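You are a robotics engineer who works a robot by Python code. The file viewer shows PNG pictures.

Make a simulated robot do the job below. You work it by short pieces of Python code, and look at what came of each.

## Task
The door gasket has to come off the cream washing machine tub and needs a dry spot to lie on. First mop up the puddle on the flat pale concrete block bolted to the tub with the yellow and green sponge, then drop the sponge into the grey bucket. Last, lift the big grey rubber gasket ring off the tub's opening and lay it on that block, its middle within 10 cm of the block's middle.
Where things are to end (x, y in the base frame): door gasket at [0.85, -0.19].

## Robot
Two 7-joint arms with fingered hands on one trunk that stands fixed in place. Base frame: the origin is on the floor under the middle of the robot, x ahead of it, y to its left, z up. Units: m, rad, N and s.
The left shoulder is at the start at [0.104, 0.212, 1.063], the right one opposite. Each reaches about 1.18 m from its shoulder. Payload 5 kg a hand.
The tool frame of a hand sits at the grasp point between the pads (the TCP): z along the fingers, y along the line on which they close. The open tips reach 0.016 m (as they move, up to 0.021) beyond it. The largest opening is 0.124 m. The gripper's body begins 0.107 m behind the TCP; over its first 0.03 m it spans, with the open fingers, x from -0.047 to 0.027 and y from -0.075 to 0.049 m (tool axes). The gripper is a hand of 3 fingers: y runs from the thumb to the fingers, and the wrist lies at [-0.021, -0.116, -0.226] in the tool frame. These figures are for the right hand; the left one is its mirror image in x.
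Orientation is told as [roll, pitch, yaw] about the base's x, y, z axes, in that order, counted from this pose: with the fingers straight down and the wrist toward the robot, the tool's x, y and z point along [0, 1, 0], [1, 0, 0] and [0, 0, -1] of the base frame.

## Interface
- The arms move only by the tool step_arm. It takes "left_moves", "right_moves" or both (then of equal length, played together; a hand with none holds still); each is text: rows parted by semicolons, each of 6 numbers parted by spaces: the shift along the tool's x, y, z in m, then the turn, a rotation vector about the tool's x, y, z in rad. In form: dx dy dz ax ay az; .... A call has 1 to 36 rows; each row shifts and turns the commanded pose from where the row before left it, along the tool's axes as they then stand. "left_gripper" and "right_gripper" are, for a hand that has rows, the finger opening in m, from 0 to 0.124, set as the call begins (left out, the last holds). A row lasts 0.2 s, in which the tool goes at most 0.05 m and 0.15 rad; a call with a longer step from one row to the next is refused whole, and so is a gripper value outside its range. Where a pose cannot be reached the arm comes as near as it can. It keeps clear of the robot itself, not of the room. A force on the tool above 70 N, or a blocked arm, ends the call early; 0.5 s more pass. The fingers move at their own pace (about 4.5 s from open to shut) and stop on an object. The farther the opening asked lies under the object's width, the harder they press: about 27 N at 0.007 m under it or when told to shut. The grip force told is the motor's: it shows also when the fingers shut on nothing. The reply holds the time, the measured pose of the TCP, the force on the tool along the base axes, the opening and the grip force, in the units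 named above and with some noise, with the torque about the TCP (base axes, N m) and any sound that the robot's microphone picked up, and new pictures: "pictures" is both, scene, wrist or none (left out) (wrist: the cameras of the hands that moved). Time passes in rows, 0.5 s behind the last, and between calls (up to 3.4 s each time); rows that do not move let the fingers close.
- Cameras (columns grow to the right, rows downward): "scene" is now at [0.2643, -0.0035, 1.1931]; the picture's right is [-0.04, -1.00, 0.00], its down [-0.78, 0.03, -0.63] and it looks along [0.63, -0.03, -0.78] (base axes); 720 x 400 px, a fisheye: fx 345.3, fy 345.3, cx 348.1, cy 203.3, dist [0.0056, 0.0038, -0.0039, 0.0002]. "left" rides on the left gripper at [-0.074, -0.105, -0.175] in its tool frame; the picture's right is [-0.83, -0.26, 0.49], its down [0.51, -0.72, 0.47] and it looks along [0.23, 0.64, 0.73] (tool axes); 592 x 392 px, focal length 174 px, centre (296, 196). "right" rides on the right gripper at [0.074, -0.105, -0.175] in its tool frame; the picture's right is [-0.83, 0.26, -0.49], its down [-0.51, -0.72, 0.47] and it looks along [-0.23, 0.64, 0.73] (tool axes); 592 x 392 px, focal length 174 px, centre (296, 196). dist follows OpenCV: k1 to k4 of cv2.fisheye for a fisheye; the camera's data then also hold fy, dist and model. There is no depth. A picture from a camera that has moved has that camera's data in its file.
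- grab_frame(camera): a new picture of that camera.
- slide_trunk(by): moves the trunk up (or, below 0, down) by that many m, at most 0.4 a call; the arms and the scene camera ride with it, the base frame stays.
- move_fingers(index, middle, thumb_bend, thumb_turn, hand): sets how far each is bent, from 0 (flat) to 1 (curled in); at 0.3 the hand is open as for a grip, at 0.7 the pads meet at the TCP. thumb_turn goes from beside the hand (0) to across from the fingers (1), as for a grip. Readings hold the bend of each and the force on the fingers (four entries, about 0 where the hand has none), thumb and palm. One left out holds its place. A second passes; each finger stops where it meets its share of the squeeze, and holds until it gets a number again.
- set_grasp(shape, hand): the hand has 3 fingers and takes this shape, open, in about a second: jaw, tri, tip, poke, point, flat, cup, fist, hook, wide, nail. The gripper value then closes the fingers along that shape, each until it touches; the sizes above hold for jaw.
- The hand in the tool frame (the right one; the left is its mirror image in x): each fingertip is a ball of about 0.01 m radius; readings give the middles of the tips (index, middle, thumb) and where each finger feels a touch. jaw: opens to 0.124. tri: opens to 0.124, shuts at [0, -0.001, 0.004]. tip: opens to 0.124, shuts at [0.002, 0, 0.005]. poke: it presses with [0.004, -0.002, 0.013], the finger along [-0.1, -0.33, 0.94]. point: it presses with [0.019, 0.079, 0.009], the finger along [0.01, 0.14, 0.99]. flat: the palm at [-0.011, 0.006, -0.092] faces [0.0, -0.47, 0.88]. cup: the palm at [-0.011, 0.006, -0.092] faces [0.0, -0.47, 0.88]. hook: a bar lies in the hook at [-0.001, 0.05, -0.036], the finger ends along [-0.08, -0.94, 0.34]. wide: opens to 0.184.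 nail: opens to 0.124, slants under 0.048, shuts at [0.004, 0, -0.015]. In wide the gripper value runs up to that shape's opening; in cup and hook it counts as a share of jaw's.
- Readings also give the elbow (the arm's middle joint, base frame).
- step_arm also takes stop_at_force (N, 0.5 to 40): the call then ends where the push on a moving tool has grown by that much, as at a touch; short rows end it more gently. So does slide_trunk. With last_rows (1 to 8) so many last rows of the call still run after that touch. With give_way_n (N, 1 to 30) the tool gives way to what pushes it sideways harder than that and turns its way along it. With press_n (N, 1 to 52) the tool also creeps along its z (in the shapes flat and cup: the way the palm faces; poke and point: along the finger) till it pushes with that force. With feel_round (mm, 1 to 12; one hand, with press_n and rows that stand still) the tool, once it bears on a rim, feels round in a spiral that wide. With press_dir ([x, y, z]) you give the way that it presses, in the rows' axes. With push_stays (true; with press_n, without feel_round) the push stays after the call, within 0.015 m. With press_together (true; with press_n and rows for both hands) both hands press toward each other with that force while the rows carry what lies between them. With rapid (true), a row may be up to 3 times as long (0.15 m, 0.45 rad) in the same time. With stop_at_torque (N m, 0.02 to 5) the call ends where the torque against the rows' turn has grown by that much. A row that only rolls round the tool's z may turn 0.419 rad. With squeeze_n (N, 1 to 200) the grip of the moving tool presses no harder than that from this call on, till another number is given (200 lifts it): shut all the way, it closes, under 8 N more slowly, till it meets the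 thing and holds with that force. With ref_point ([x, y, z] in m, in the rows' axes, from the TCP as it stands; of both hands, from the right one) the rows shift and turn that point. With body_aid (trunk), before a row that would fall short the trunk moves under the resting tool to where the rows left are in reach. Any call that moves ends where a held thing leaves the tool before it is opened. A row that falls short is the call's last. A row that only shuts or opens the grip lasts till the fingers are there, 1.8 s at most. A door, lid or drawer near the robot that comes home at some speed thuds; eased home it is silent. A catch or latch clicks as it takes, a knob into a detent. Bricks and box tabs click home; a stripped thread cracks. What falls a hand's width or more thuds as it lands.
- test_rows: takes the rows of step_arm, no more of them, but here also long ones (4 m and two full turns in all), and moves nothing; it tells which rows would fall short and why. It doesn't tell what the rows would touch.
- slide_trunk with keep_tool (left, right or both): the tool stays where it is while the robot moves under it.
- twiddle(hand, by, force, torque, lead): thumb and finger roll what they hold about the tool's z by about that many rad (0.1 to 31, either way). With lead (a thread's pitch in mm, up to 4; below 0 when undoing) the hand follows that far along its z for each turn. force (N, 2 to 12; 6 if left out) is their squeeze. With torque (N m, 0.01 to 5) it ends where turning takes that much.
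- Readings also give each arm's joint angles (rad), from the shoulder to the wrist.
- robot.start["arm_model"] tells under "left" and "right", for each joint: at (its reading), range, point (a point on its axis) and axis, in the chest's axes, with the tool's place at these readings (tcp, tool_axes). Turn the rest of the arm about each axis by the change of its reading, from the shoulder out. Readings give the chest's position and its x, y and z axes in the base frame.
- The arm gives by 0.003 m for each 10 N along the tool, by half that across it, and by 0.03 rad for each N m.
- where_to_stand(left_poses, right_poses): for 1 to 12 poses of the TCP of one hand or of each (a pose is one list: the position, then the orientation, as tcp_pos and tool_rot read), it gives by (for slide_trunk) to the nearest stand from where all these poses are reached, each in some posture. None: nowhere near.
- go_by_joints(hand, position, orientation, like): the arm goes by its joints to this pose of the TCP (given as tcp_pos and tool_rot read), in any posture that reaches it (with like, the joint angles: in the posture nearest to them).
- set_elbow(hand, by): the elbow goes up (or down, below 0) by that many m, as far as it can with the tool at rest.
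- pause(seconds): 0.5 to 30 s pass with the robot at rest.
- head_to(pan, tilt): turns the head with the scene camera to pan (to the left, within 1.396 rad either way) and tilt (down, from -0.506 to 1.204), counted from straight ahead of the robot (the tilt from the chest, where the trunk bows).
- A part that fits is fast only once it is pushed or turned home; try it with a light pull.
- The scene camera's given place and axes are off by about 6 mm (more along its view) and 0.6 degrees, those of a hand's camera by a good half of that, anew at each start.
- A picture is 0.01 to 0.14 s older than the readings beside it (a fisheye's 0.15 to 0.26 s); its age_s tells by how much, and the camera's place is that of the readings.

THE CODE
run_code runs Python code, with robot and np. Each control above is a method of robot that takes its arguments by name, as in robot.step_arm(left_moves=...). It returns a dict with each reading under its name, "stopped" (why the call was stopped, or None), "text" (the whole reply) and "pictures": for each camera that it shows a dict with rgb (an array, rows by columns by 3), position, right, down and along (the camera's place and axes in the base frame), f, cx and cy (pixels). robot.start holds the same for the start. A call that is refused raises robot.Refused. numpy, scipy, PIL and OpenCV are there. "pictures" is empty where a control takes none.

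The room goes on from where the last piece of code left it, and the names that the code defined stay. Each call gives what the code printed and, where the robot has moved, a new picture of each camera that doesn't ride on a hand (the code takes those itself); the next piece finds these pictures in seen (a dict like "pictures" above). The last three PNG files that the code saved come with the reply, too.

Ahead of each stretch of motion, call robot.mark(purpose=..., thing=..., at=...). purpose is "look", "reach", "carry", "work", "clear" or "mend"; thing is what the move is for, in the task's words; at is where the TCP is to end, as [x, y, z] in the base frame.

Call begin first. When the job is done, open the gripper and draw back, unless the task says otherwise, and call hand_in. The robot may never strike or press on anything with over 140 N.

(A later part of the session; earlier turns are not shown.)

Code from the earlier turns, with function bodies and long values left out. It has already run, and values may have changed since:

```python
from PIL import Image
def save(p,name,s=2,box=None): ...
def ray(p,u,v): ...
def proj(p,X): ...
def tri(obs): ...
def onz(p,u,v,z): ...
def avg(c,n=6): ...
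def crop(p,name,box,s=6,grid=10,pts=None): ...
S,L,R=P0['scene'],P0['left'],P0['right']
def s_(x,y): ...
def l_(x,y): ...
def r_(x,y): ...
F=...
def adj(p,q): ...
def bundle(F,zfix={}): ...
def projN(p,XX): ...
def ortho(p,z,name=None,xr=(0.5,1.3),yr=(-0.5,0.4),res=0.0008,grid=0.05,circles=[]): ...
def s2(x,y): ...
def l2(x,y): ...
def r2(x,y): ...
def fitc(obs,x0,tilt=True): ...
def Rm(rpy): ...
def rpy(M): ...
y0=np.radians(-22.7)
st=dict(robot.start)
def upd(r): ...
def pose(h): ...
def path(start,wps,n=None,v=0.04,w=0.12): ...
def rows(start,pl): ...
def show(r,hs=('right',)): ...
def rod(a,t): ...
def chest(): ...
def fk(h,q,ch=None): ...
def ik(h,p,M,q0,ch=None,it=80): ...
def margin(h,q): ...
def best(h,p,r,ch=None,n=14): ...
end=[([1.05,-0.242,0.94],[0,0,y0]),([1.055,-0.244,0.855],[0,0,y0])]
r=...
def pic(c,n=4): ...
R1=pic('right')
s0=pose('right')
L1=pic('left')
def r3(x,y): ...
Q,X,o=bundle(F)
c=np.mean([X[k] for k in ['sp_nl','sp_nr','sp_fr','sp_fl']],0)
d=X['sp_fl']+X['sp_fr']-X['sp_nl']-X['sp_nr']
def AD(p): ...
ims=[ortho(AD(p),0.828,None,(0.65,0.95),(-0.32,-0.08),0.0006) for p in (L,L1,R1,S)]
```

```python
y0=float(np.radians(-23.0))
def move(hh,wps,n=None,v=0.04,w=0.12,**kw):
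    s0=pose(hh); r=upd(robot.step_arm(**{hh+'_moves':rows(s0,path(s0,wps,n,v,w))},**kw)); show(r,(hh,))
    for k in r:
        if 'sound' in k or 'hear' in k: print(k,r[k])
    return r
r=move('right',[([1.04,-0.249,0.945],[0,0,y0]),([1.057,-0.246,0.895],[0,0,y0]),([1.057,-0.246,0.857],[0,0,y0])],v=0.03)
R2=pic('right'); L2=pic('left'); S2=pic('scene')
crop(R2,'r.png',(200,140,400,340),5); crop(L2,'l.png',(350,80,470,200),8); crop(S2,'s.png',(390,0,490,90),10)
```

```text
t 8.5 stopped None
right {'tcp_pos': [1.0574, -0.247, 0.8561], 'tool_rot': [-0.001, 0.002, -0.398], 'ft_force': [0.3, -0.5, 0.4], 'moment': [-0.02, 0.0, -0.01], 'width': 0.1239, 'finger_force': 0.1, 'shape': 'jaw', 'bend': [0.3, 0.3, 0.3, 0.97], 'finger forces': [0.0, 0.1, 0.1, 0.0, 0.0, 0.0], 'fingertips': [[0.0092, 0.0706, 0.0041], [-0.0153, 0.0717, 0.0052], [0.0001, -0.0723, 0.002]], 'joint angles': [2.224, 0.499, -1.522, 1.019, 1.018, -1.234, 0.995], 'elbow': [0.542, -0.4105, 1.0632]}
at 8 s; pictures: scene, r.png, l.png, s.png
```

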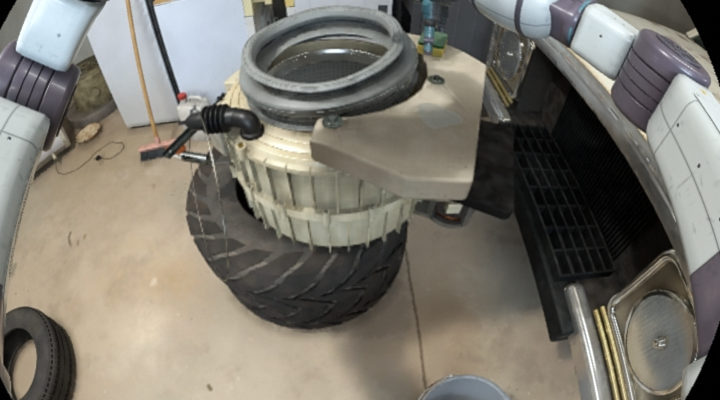

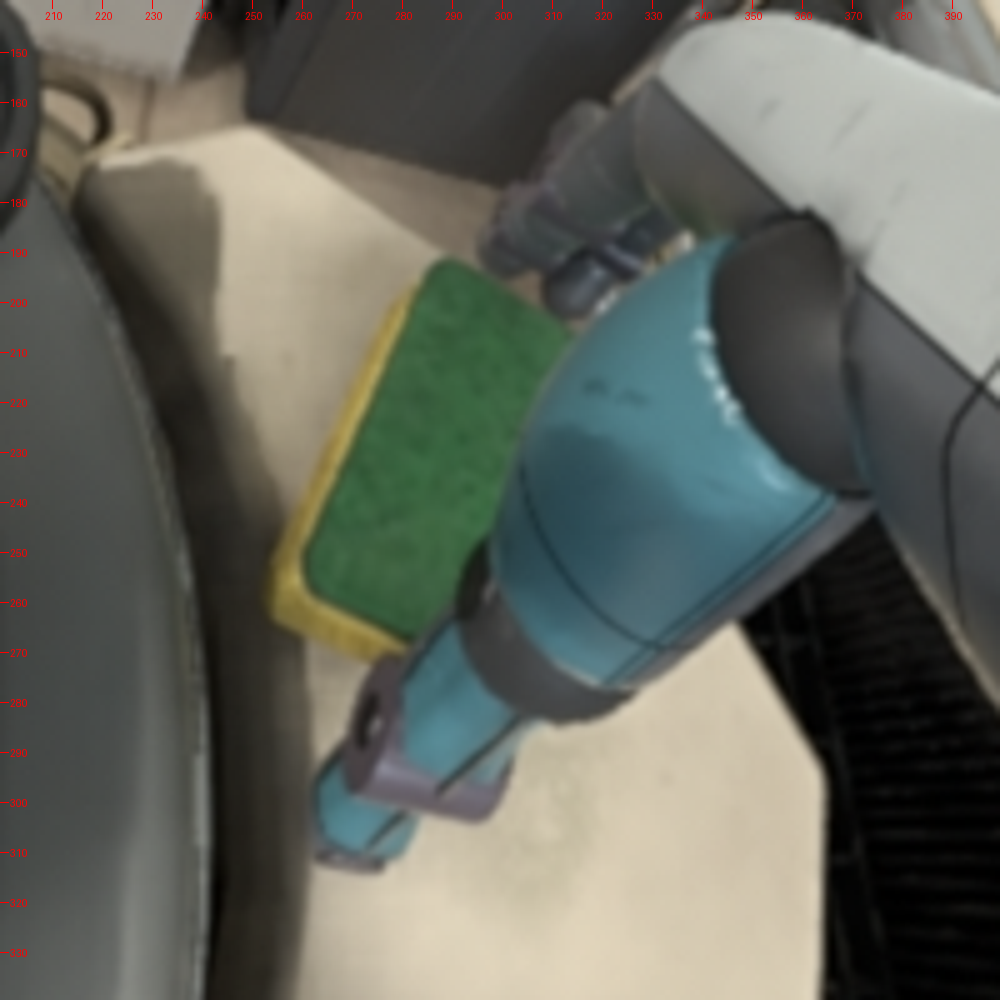

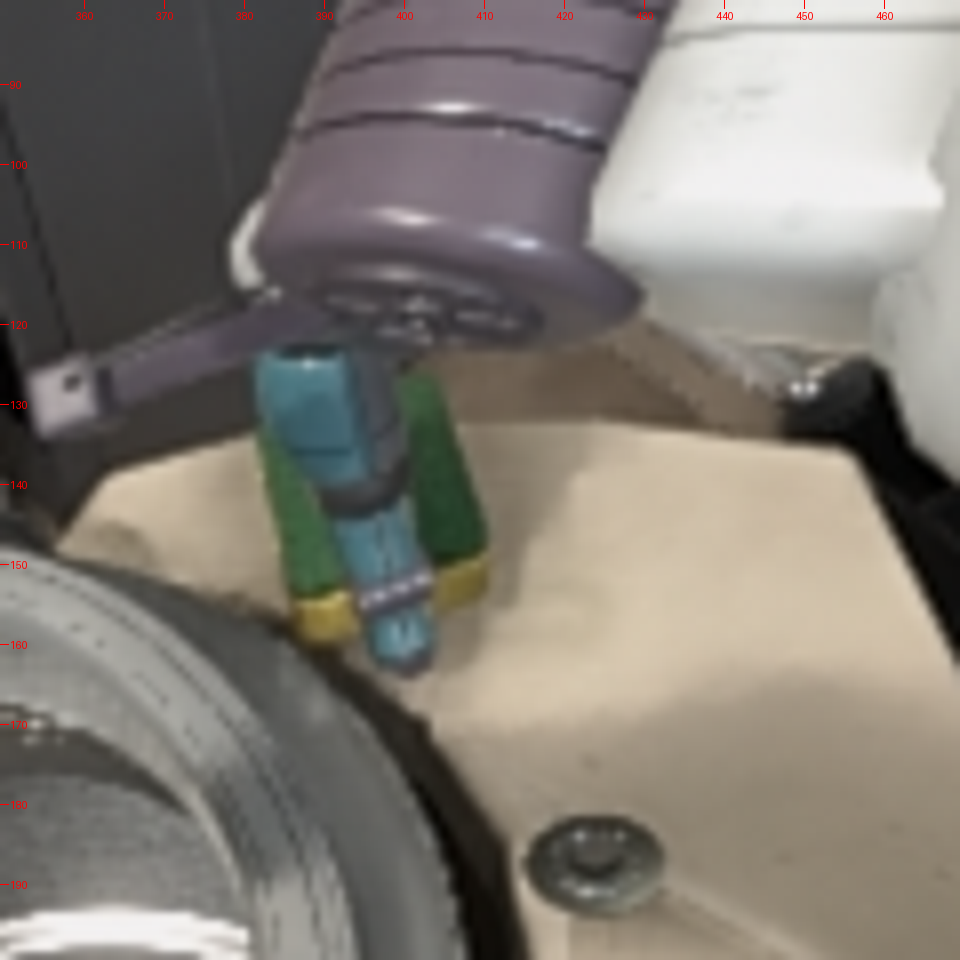

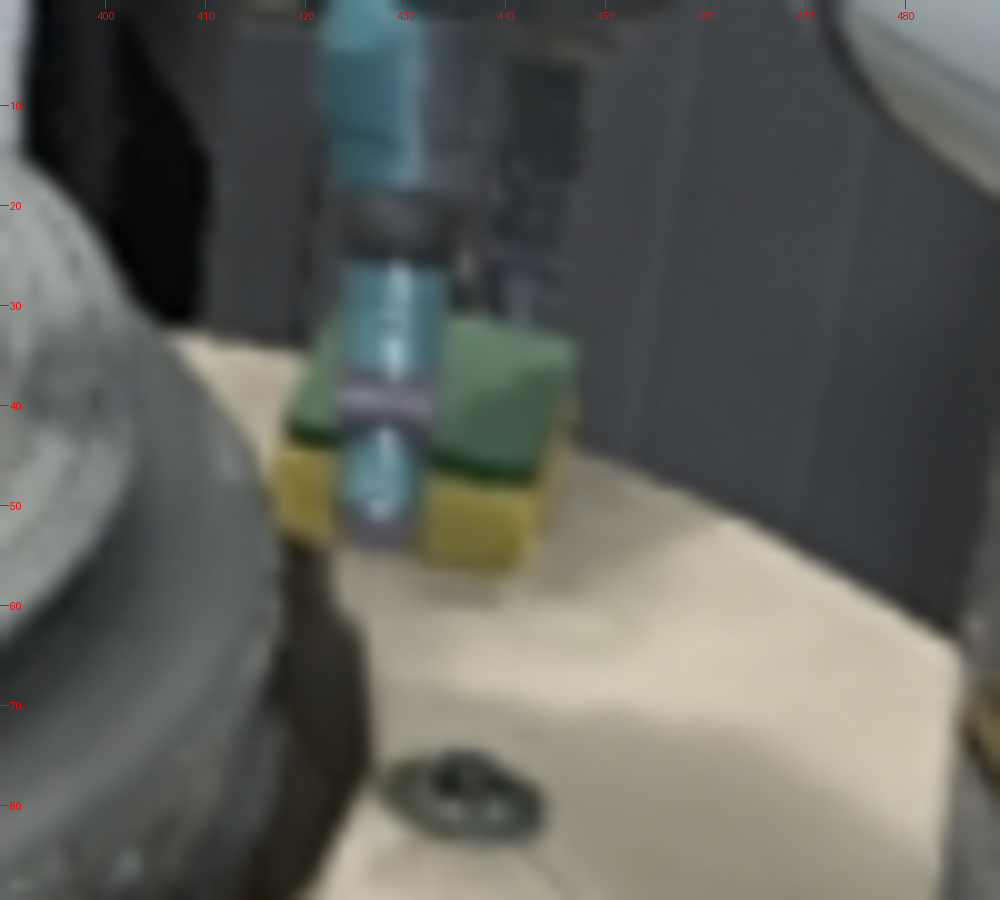

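```python
def r4(x,y): return (R2,200+x/5-.5,140+y/5-.5)
F['sp_nl'].append(r4(296,583)); F['sp_fl'].append(r4(438,248)); F['cfar'].append(r4(252,125)); F['corner2'].append(r4(828,770))
Q,X,o=bundle(F); print(Q,o.cost)
for k in X: print(k,X[k])
print(onz(AD(R2),*r4(266,613)[1:],0.83),onz(AD(R2),*r4(266,613)[1:],0.82))
```

```text
{'scene': array([-0.0075, -0.0004, -0.0116,  0.0063,  0.0025,  0.0043]), 'left': array([ 0.0011, -0.0005, -0.0019, -0.0016,  0.0018, -0.002 ]), 'right': array([0.0005, 0.0016, 0.0026, 0.0023, 0.0052, 0.0044])} 25.370819789667607
bolt1 [0.7477 0.0086 0.8335]
bolt2 [ 0.8942 -0.2152  0.8355]
corner [ 0.6    -0.2037  0.8265]
spot [ 0.6264 -0.1993  0.8314]
corner2 [ 0.9852 -0.371   0.828 ]
cornerL [0.7065 0.048  0.822 ]
sp_nl [ 1.0277 -0.2004  0.8584]
sp_nr [ 1.0018 -0.2571  0.8633]
sp_fr [ 1.084  -0.2919  0.8645]
sp_fl [ 1.114  -0.237   0.8591]
sp_nr_b [ 1.0046 -0.2578  0.8326]
pud_tip [ 0.7465 -0.2289  0.8343]
cfar [ 1.1581 -0.1914  0.8372]
label [ 1.8912 -0.238   0.6516]
hub [0.9869 0.0076 0.5086]
[ 1.0271 -0.2032  0.83  ] [ 1.029  -0.2063  0.82  ]
at 8 s; pictures: none, as the robot has not moved
```

```python
Z='0 0 0 0 0 0'
r=upd(robot.step_arm(right_moves=Z,right_gripper=0.06,squeeze_n=14)); show(r)
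R3=pic('right'); crop(R3,'r.png',(200,140,400,340),4)
```

```text
t 10.8 stopped None
right {'tcp_pos': [1.0571, -0.2467, 0.8569], 'tool_rot': [0.0, 0.002, -0.398], 'ft_force': [0.9, 0.0, 2.1], 'mean force': [-0.08, 0.06, -0.07], 'moment': [-0.02, -0.03, 0.01], 'width': 0.0584, 'finger_force': 11.3, 'shape': 'jaw', 'bend': [0.54, 0.53, 0.49, 1.0], 'finger forces': [0.0, 0.0, 0.0, 0.0, 0.0, 0.0], 'fingertips': [[0.0085, 0.0349, 0.0049], [-0.016, 0.0357, 0.0036], [0.001, -0.0423, 0.0039]], 'joint angles': [2.225, 0.501, -1.522, 1.019, 1.018, -1.234, 0.995], 'elbow': [0.543, -0.4119, 1.0597]}
at 11 s; pictures: scene, r.png
```

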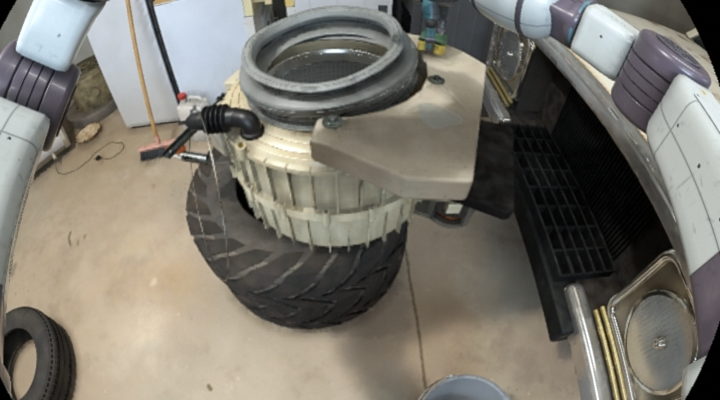

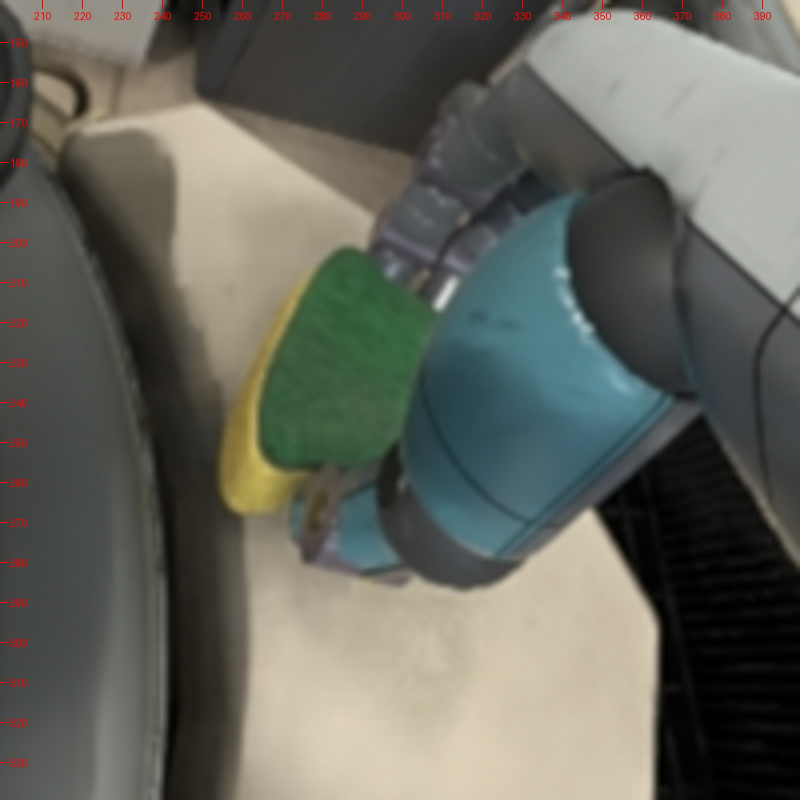

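```python
ea=np.array([np.cos(y0),np.sin(y0),0]); eb=np.array([-np.sin(y0),np.cos(y0),0])
def ab(a,b,z): return list(a*ea+b*eb+[0,0,z])
o0=[0,0,y0]
wps=[(ab(1.06,0.175,0.89),o0),(ab(0.99,0.125,0.905),o0),(ab(0.87,0.12,0.9),o0),(ab(0.80,0.143,0.866),o0)]
s0=pose('right'); t=robot.test_rows(right_moves=rows(s0,path(s0,wps+[(ab(0.72,0.143,0.855),o0),(ab(0.72,0.1,0.855),o0)])))['text']; print(t)
if t.startswith('every'):
    robot.mark(purpose='carry',thing='sponge to the puddle',at=[float(v) for v in wps[-1][0]])
    r=move('right',wps,v=0.03)
    R4=pic('right'); L4=pic('left'); S4=pic('scene')
    crop(R4,'r.png',(160,120,400,360),4); crop(L4,'l.png',(380,160,540,320),6); crop(S4,'s.png',(380,50,490,150),9)
```

```text
every row is in reach
right fingertips at the last pose, as now bent (base frame): [[0.736, -0.195, 0.849], [0.726, -0.217, 0.85], [0.665, -0.172, 0.849]]
t 14.2 stopped None
right {'tcp_pos': [0.7934, -0.1821, 0.8653], 'tool_rot': [-0.002, -0.006, -0.406], 'ft_force': [0.7, -0.6, 1.1], 'moment': [-0.02, -0.02, -0.01], 'width': 0.0566, 'finger_force': 0.1, 'shape': 'jaw', 'bend': [0.54, 0.55, 0.47, 1.0], 'finger forces': [0.1, 0.0, 0.0, 0.0, 0.1, 0.0], 'fingertips': [[0.0069, 0.0335, 0.0054], [-0.0159, 0.0334, 0.0065], [-0.0002, -0.0486, 0.0036]], 'joint angles': [2.244, 0.824, -1.539, 1.951, 0.951, -1.578, 1.517], 'elbow': [0.4545, -0.5365, 1.0741]}
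at 14 s; pictures: scene, r.png, l.png, s.png
```

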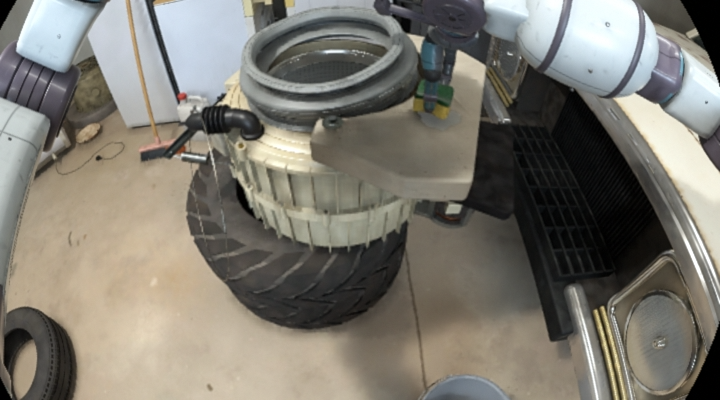

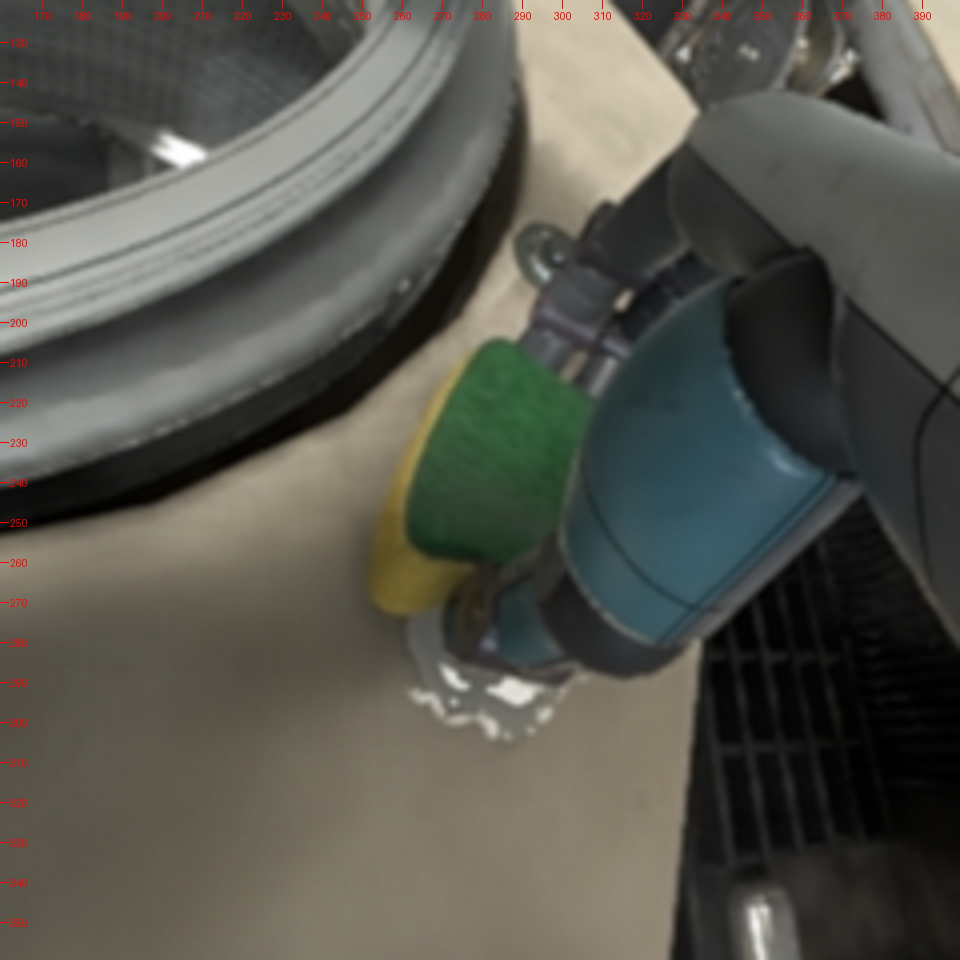

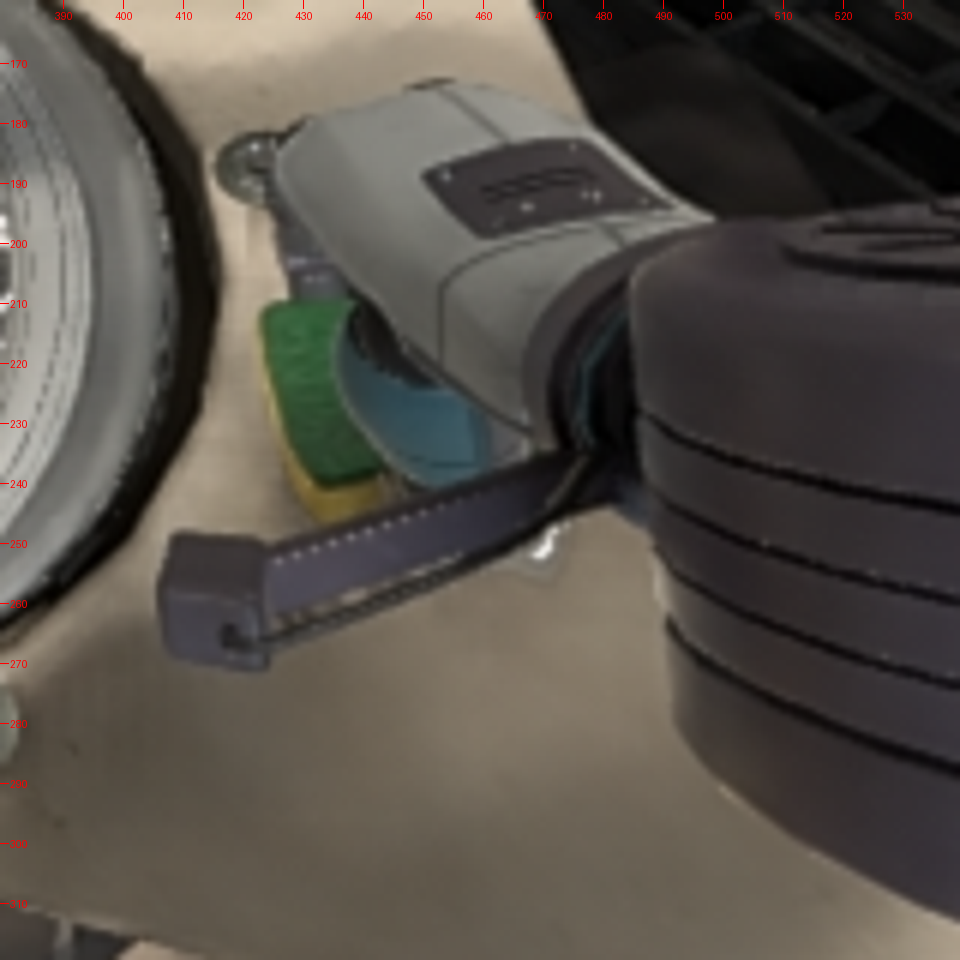

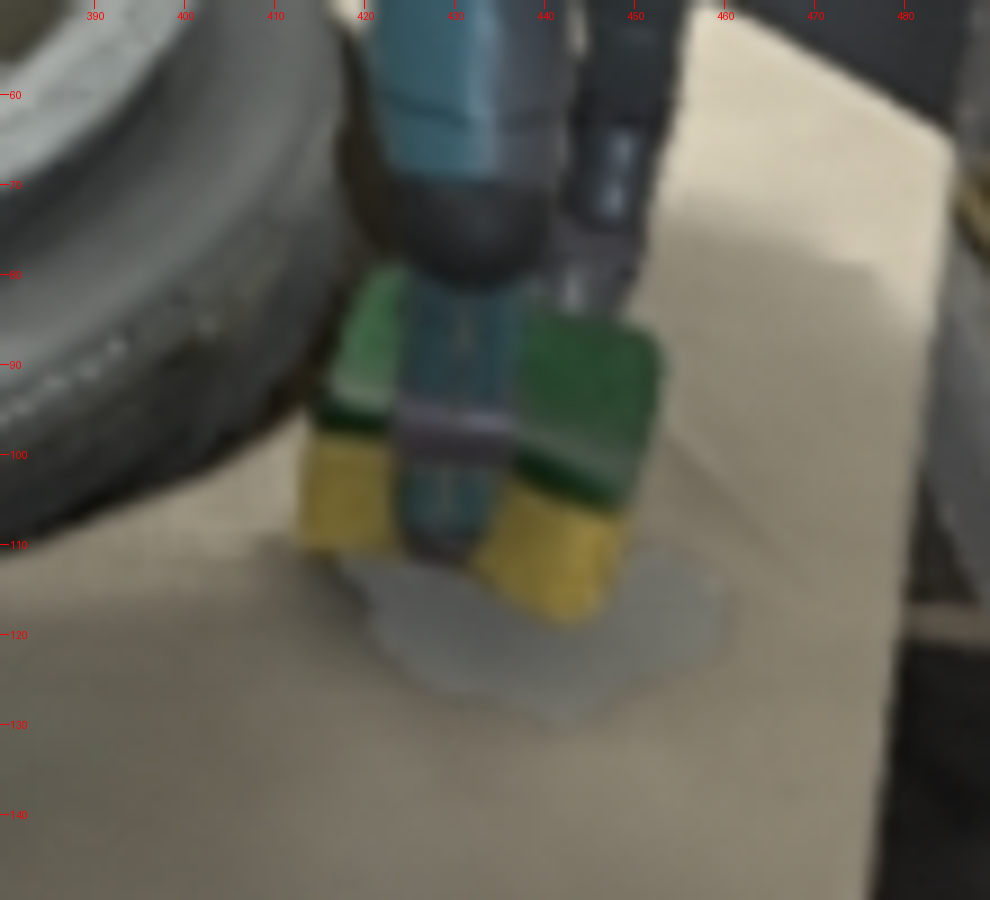

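```python
robot.mark(purpose='work',thing='mop up the puddle with the sponge',at=[float(v) for v in ab(0.80,0.143,0.852)])
r=upd(robot.step_arm(right_moves=';'.join(['0 0 0.003 0 0 0']*2+[Z]*4),press_n=4)); show(r)
R5=pic('right'); S5=pic('scene')
crop(R5,'r.png',(160,120,400,360),4); crop(S5,'s.png',(380,50,490,150),9)
```

```text
t 15.8 stopped None
right {'tcp_pos': [0.7924, -0.1815, 0.8591], 'tool_rot': [-0.002, -0.004, -0.405], 'ft_force': [-0.6, 0.0, 0.8], 'mean force': [0.66, -0.1, 1.15], 'moment': [-0.03, 0.0, -0.01], 'width': 0.0572, 'finger_force': 0.4, 'shape': 'jaw', 'bend': [0.53, 0.55, 0.47, 1.0], 'finger forces': [0.0, 0.1, 0.0, 0.0, 0.0, 0.0], 'fingertips': [[0.0083, 0.0354, 0.0062], [-0.0159, 0.0334, 0.0065], [-0.0002, -0.0486, 0.0036]], 'joint angles': [2.234, 0.824, -1.543, 1.951, 0.942, -1.573, 1.52], 'elbow': [0.4534, -0.5386, 1.0681]}
at 16 s; pictures: scene, r.png, s.png
```

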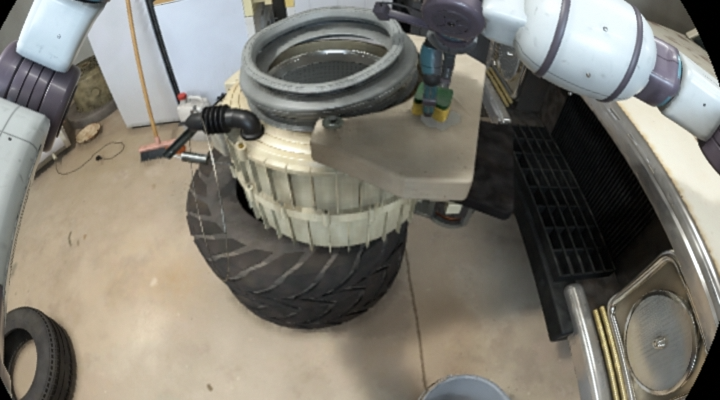

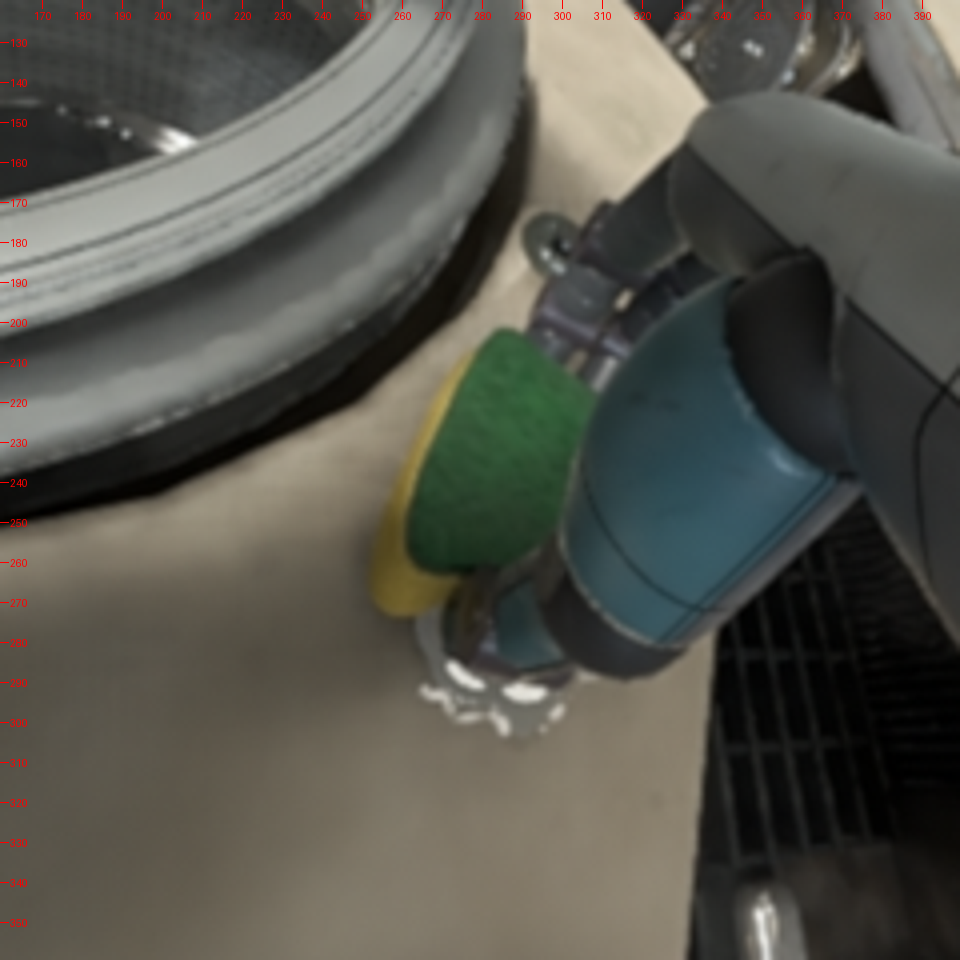

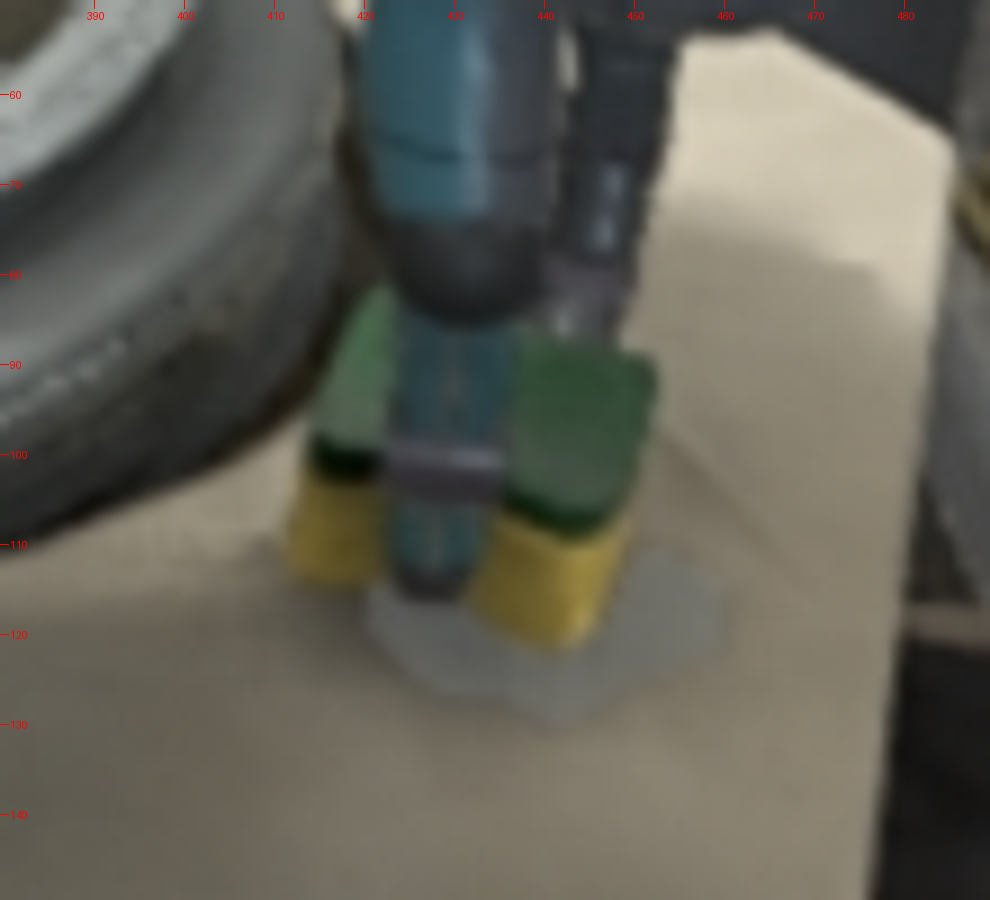

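```python
robot.mark(purpose='work',thing='mop up the puddle with the sponge',at=[float(v) for v in ab(0.73,0.138,0.855)])
z=st['right_tcp_pos'][2]
r=move('right',[(ab(0.765,0.145,z),o0),(ab(0.73,0.135,z),o0)],v=0.005,press_n=4)
R5=pic('right'); S5=pic('scene')
crop(R5,'r.png',(160,120,400,360),4); crop(S5,'s.png',(370,70,490,170),9)
```

```text
t 19.7 stopped None
right {'tcp_pos': [0.7245, -0.1611, 0.8513], 'tool_rot': [0.004, -0.002, -0.399], 'ft_force': [0.7, -0.3, 3.1], 'moment': [0.0, -0.07, -0.01], 'width': 0.0592, 'finger_force': 0.7, 'shape': 'jaw', 'bend': [0.53, 0.54, 0.47, 1.0], 'finger forces': [0.0, 0.0, 0.0, 0.0, 0.1, 0.0], 'fingertips': [[0.0083, 0.0354, 0.0062], [-0.0159, 0.0334, 0.0065], [0.0001, -0.0487, 0.0038]], 'joint angles': [2.204, 0.85, -1.518, 2.128, 0.932, -1.662, 1.634], 'elbow': [0.4469, -0.55, 1.0595]}
at 20 s; pictures: scene, r.png, s.png
```

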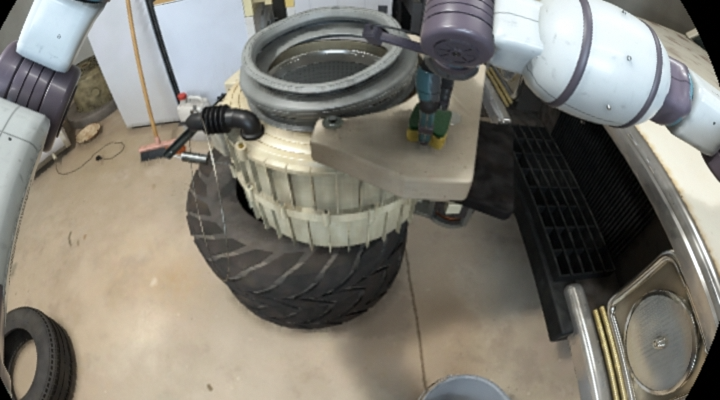

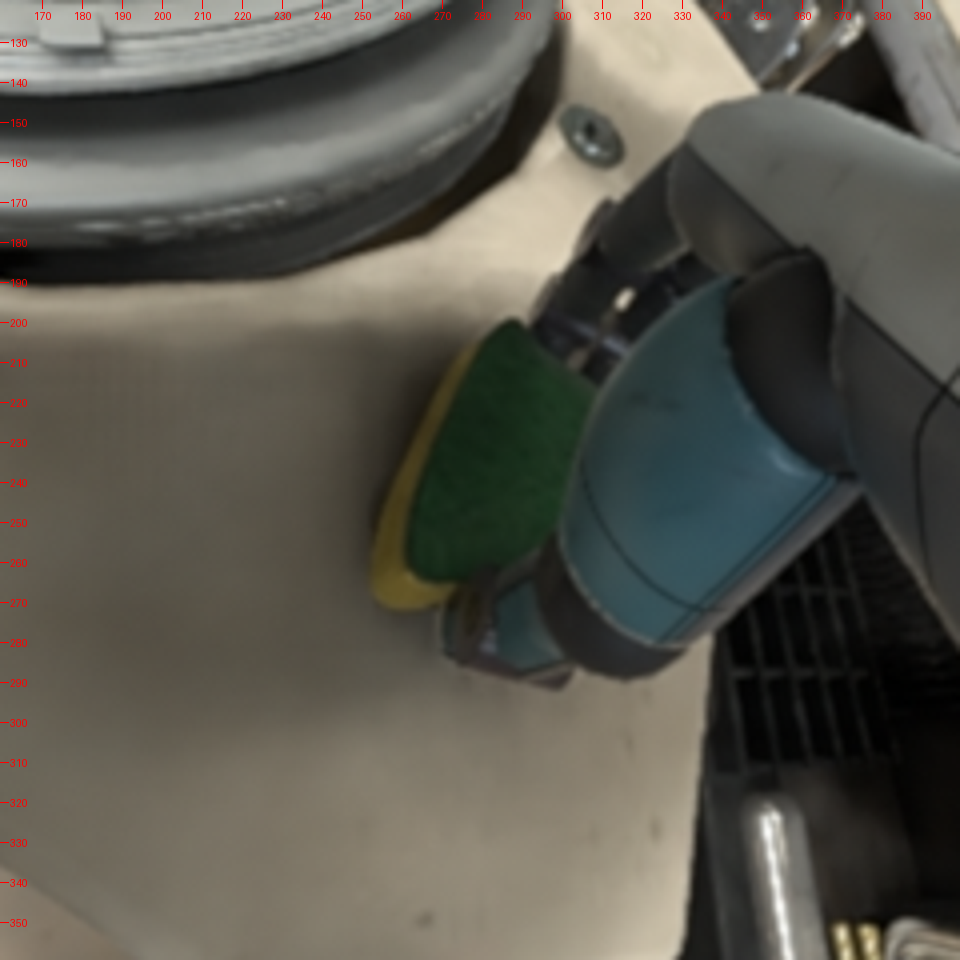

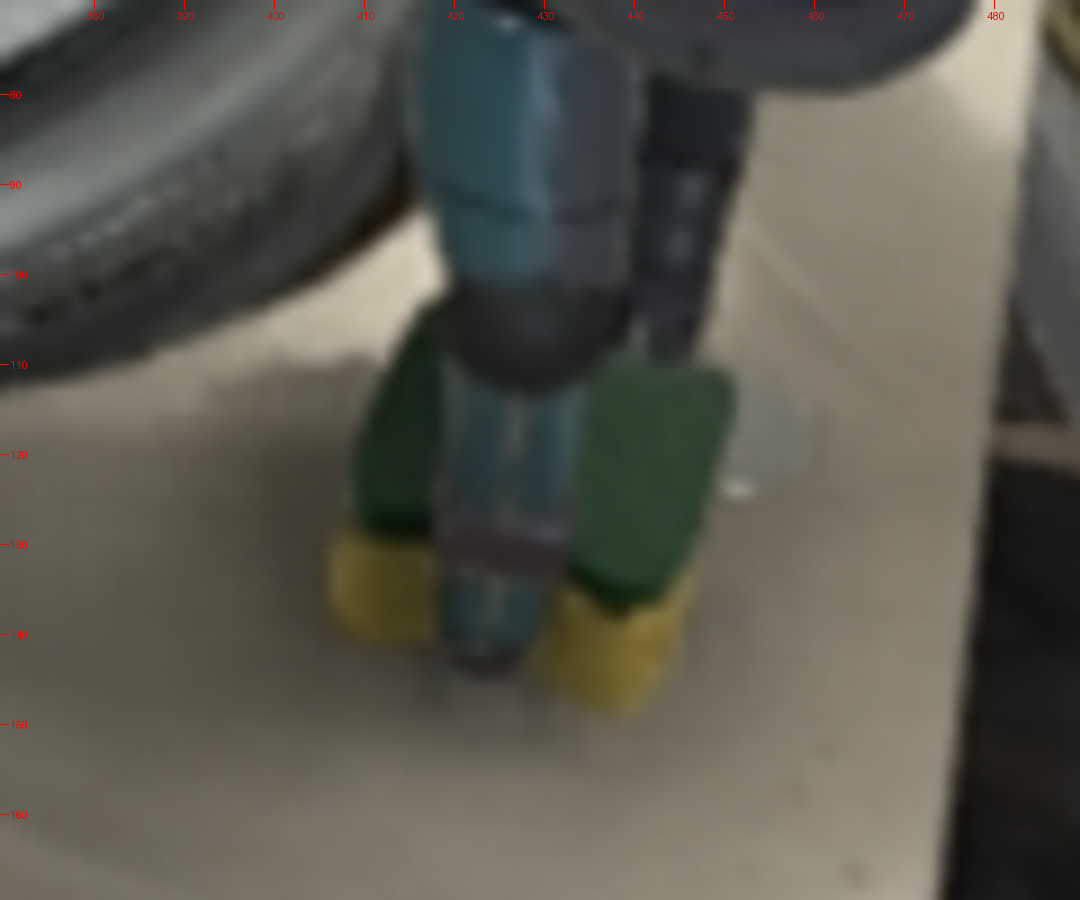

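```python
robot.mark(purpose='work',thing='mop up the puddle with the sponge',at=[float(v) for v in ab(0.805,0.1,0.852)])
z=st['right_tcp_pos'][2]
r=move('right',[(ab(0.712,0.118,z),o0),(ab(0.73,0.096,z),o0),(ab(0.775,0.094,z),o0),(ab(0.81,0.10,z),o0)],v=0.005,press_n=4)
R6=pic('right'); S6=pic('scene',8); L6=pic('left')
crop(R6,'r.png',(160,150,400,390),4); crop(S6,'s.png',(370,70,490,170),9);crop(L6,'l.png',(380,160,540,320),6)
```

```text
t 25.8 stopped None
right {'tcp_pos': [0.7844, -0.2236, 0.8469], 'tool_rot': [0.002, 0.002, -0.4], 'ft_force': [-1.4, -0.1, 5.5], 'moment': [-0.04, -0.07, 0.01], 'width': 0.0581, 'finger_force': 0.9, 'shape': 'jaw', 'bend': [0.55, 0.56, 0.47, 0.99], 'finger forces': [2.1, 0.9, 0.0, 0.0, 0.0, 0.1], 'fingertips': [[0.0079, 0.0324, 0.0047], [-0.0155, 0.0323, 0.0058], [0.0001, -0.0487, 0.0038]], 'touch': [[0.0127, 0.035, 0.0173], [-0.0093, 0.0296, 0.0174], None], 'joint angles': [2.159, 0.909, -1.475, 1.977, 0.915, -1.553, 1.454], 'elbow': [0.4225, -0.5655, 1.0482]}
at 26 s; pictures: scene, r.png, s.png, l.png
```

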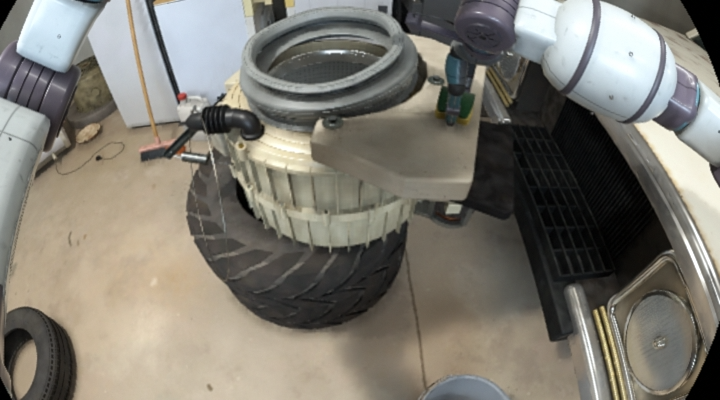

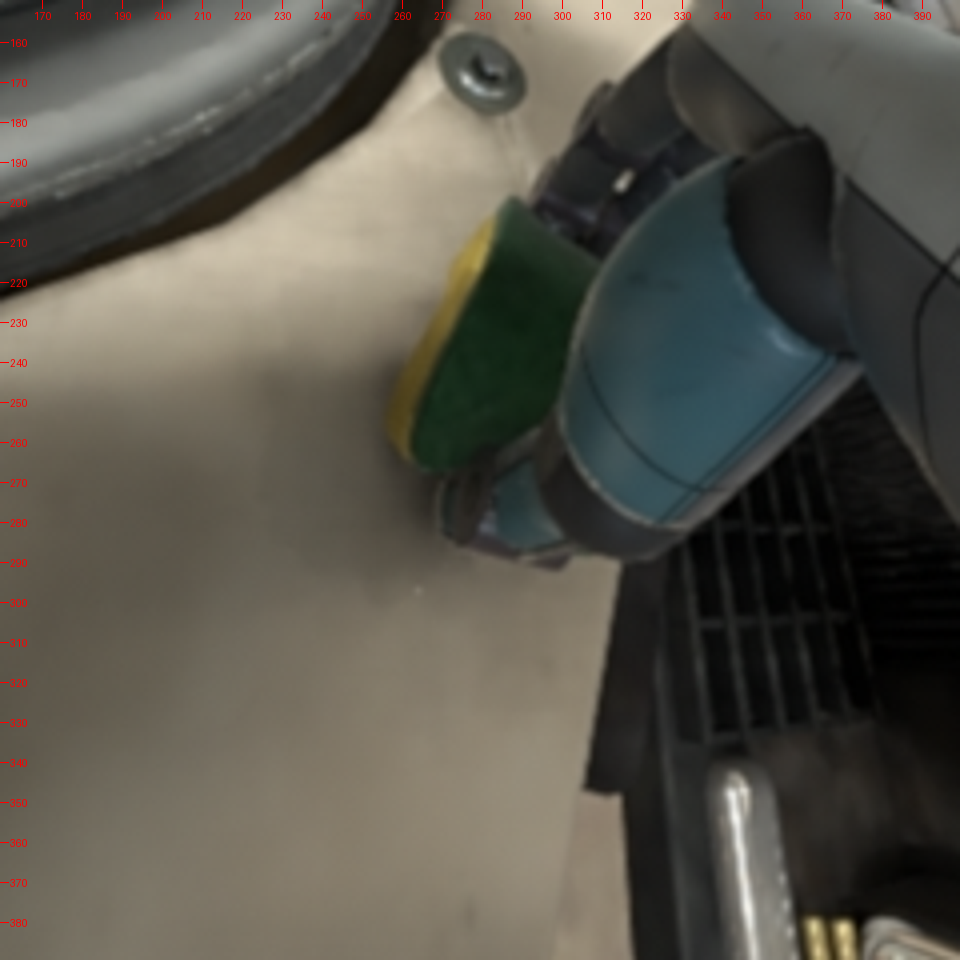

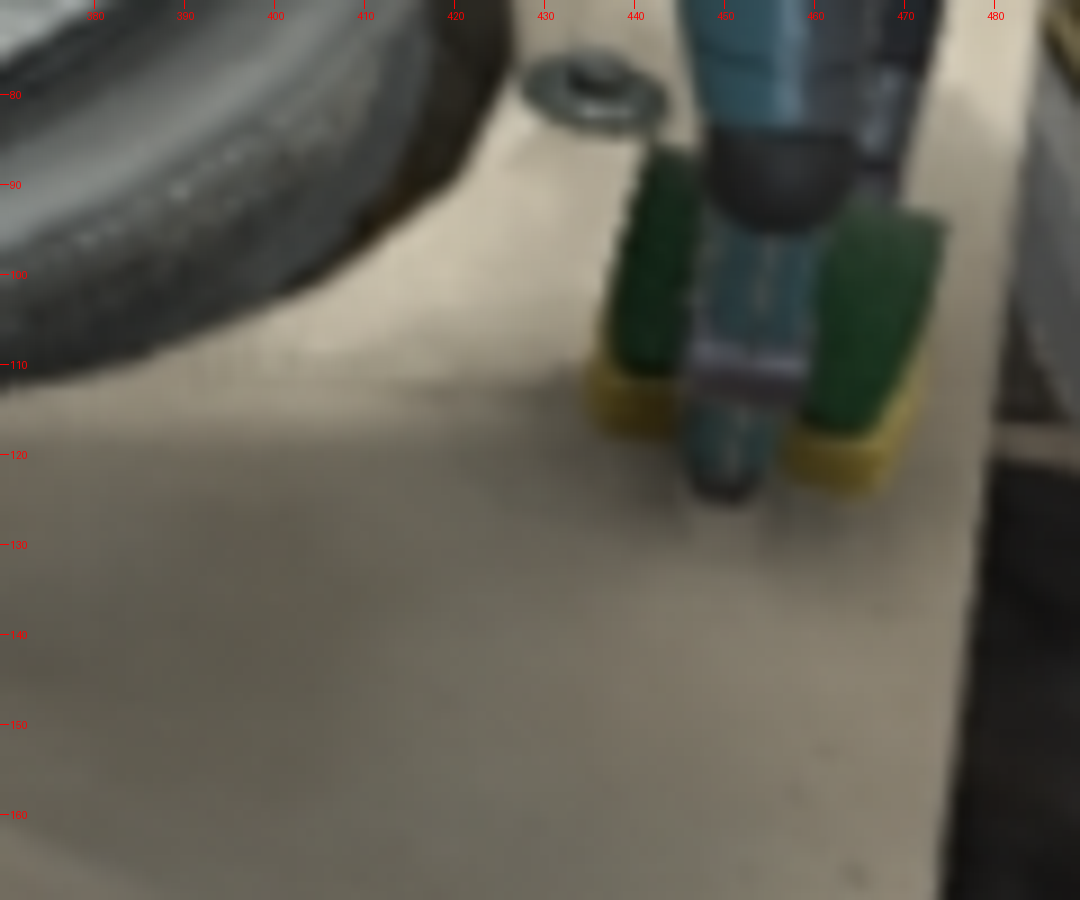

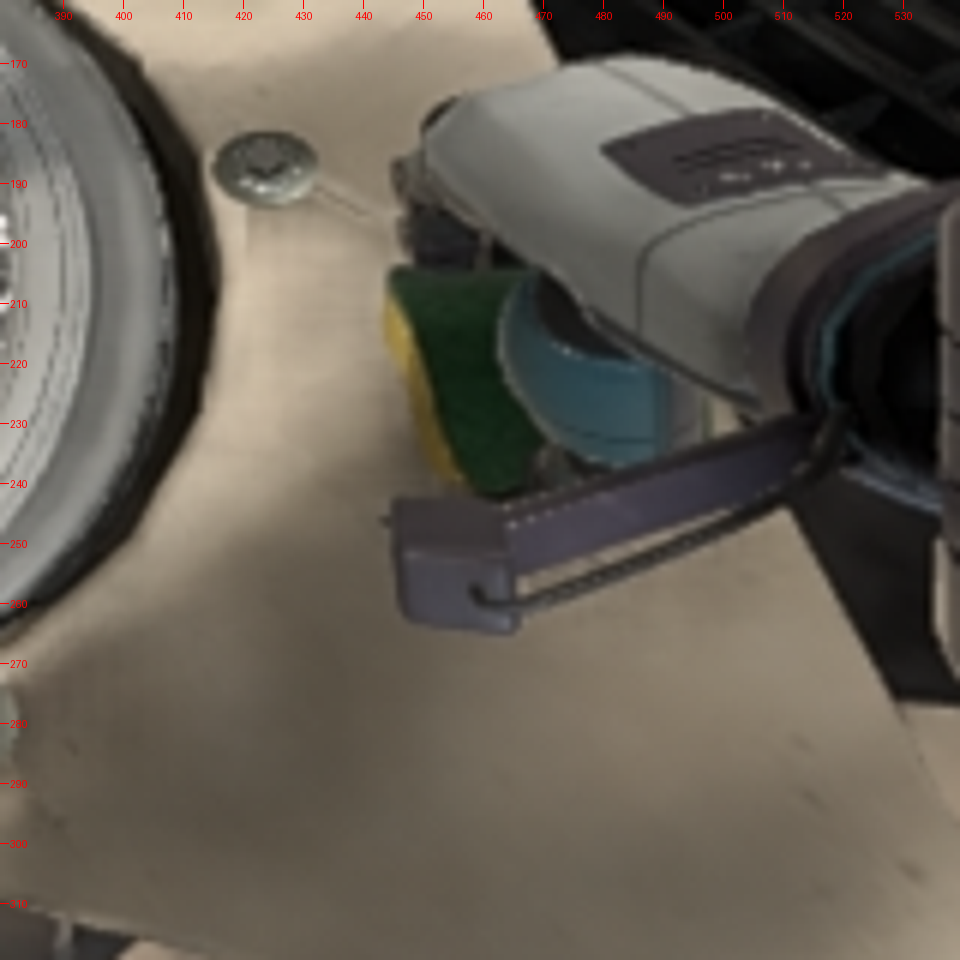

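```python
def sim(hh,wps,q=None,s0=None,every=2,**kw):
    q=np.array(q if q is not None else st[hh+'_joint angles']); s0=s0 or pose(hh)
    pl=path(s0,wps,**kw)
    for i,(p,M) in enumerate(pl):
        q,e=ik(hh,p,M,q)
        if i%every==0 or i==len(pl)-1:
            pts=fk(hh,q)[2]; print(i,p.round(3),'q',q.round(2),'el',pts[3].round(2),'wr',pts[5].round(2),round(e,4))
    return q
sim('right',wps,q=[2.225,0.501,-1.522,1.019,1.018,-1.234,0.995],s0=(np.array([1.057,-0.2467,0.857]),Rm(o0)),every=50)
wb=[([0.775,-0.23,0.89],o0),([0.66,-0.35,0.89],[0,0.05,-0.2]),([0.52,-0.38,0.70],[0,0.2,0.0]),([0.37,-0.33,0.47],[0,0.3,0.1]),([0.275,-0.30,0.33],[0,0.35,0.1])]
print(); sim('right',wb)
s0=pose('right'); print(robot.test_rows(right_moves=rows(s0,path(s0,wb)))['text'])
```

```text
0 [ 1.054 -0.249  0.871] q [ 2.24  0.51 -1.52  1.03  1.02 -1.25  1.  ] el [ 0.54 -0.41  1.07] wr [ 0.94 -0.22  1.1 ] 0.0001
10 [ 0.792 -0.181  0.866] q [ 2.24  0.82 -1.54  1.95  0.96 -1.58  1.51] el [ 0.46 -0.54  1.07] wr [ 0.68 -0.16  1.09] 0.0002

0 [ 0.782 -0.225  0.864] q [ 2.18  0.91 -1.46  1.98  0.94 -1.58  1.45] el [ 0.43 -0.57  1.05] wr [ 0.67 -0.2   1.09] 0.0
2 [ 0.758 -0.248  0.89 ] q [ 2.21  0.99 -1.44  2.04  1.   -1.57  1.38] el [ 0.4  -0.59  1.06] wr [ 0.64 -0.23  1.12] 0.0
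4 [ 0.699 -0.319  0.89 ] q [ 2.2   1.21 -1.41  2.16  1.07 -1.47  1.21] el [ 0.31 -0.65  1.07] wr [ 0.59 -0.31  1.12] 0.0
6 [ 0.644 -0.356  0.886] q [ 2.19  1.37 -1.4   2.25  1.15 -1.4   1.08] el [ 0.24 -0.67  1.07] wr [ 0.54 -0.36  1.12] 0.0
8 [ 0.597 -0.369  0.834] q [ 2.13  1.47 -1.45  2.32  1.14 -1.3   1.01] el [ 0.19 -0.69  1.06] wr [ 0.51 -0.38  1.07] 0.0
10 [ 0.552 -0.378  0.754] q [ 2.02  1.55 -1.55  2.36  1.04 -1.15  0.98] el [ 0.15 -0.69  1.06] wr [ 0.47 -0.39  1.  ] 0.0
12 [ 0.509 -0.379  0.683] q [ 1.92  1.58 -1.65  2.38  0.92 -1.03  0.98] el [ 0.13 -0.69  1.05] wr [ 0.44 -0.4   0.93] 0.0
14 [ 0.466 -0.37   0.62 ] q [ 1.82  1.57 -1.75  2.39  0.74 -0.95  1.06] el [ 0.13 -0.69  1.04] wr [ 0.41 -0.39  0.87] 0.0
16 [ 0.425 -0.353  0.555] q [ 1.72  1.52 -1.85  2.38  0.54 -0.91  1.19] el [ 0.15 -0.69  1.03] wr [ 0.37 -0.38  0.8 ] 0.0
18 [ 0.384 -0.335  0.491] q [ 1.62  1.43 -1.93  2.34  0.34 -0.88  1.32] el [ 0.18 -0.68  1.  ] wr [ 0.34 -0.36  0.74] 0.0
20 [ 0.342 -0.321  0.428] q [ 1.5   1.34 -1.98  2.27  0.15 -0.87  1.47] el [ 0.2  -0.67  0.96] wr [ 0.3  -0.35  0.68] 0.0
22 [ 0.299 -0.307  0.365] q [ 1.38  1.24 -2.01  2.18  0.   -0.88  1.61] el [ 0.22 -0.66  0.91] wr [ 0.27 -0.33  0.62] 0.0
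24 [ 0.275 -0.3    0.33 ] q [ 1.32  1.18 -2.02  2.12 -0.06 -0.88  1.68] el [ 0.22 -0.64  0.89] wr [ 0.25 -0.32  0.58] 0.0
every row is in reach
right fingertips at the last pose, as now bent (base frame): [[0.303, -0.29, 0.312], [0.304, -0.314, 0.312], [0.228, -0.305, 0.341]]
at 26 s; pictures: scene
```

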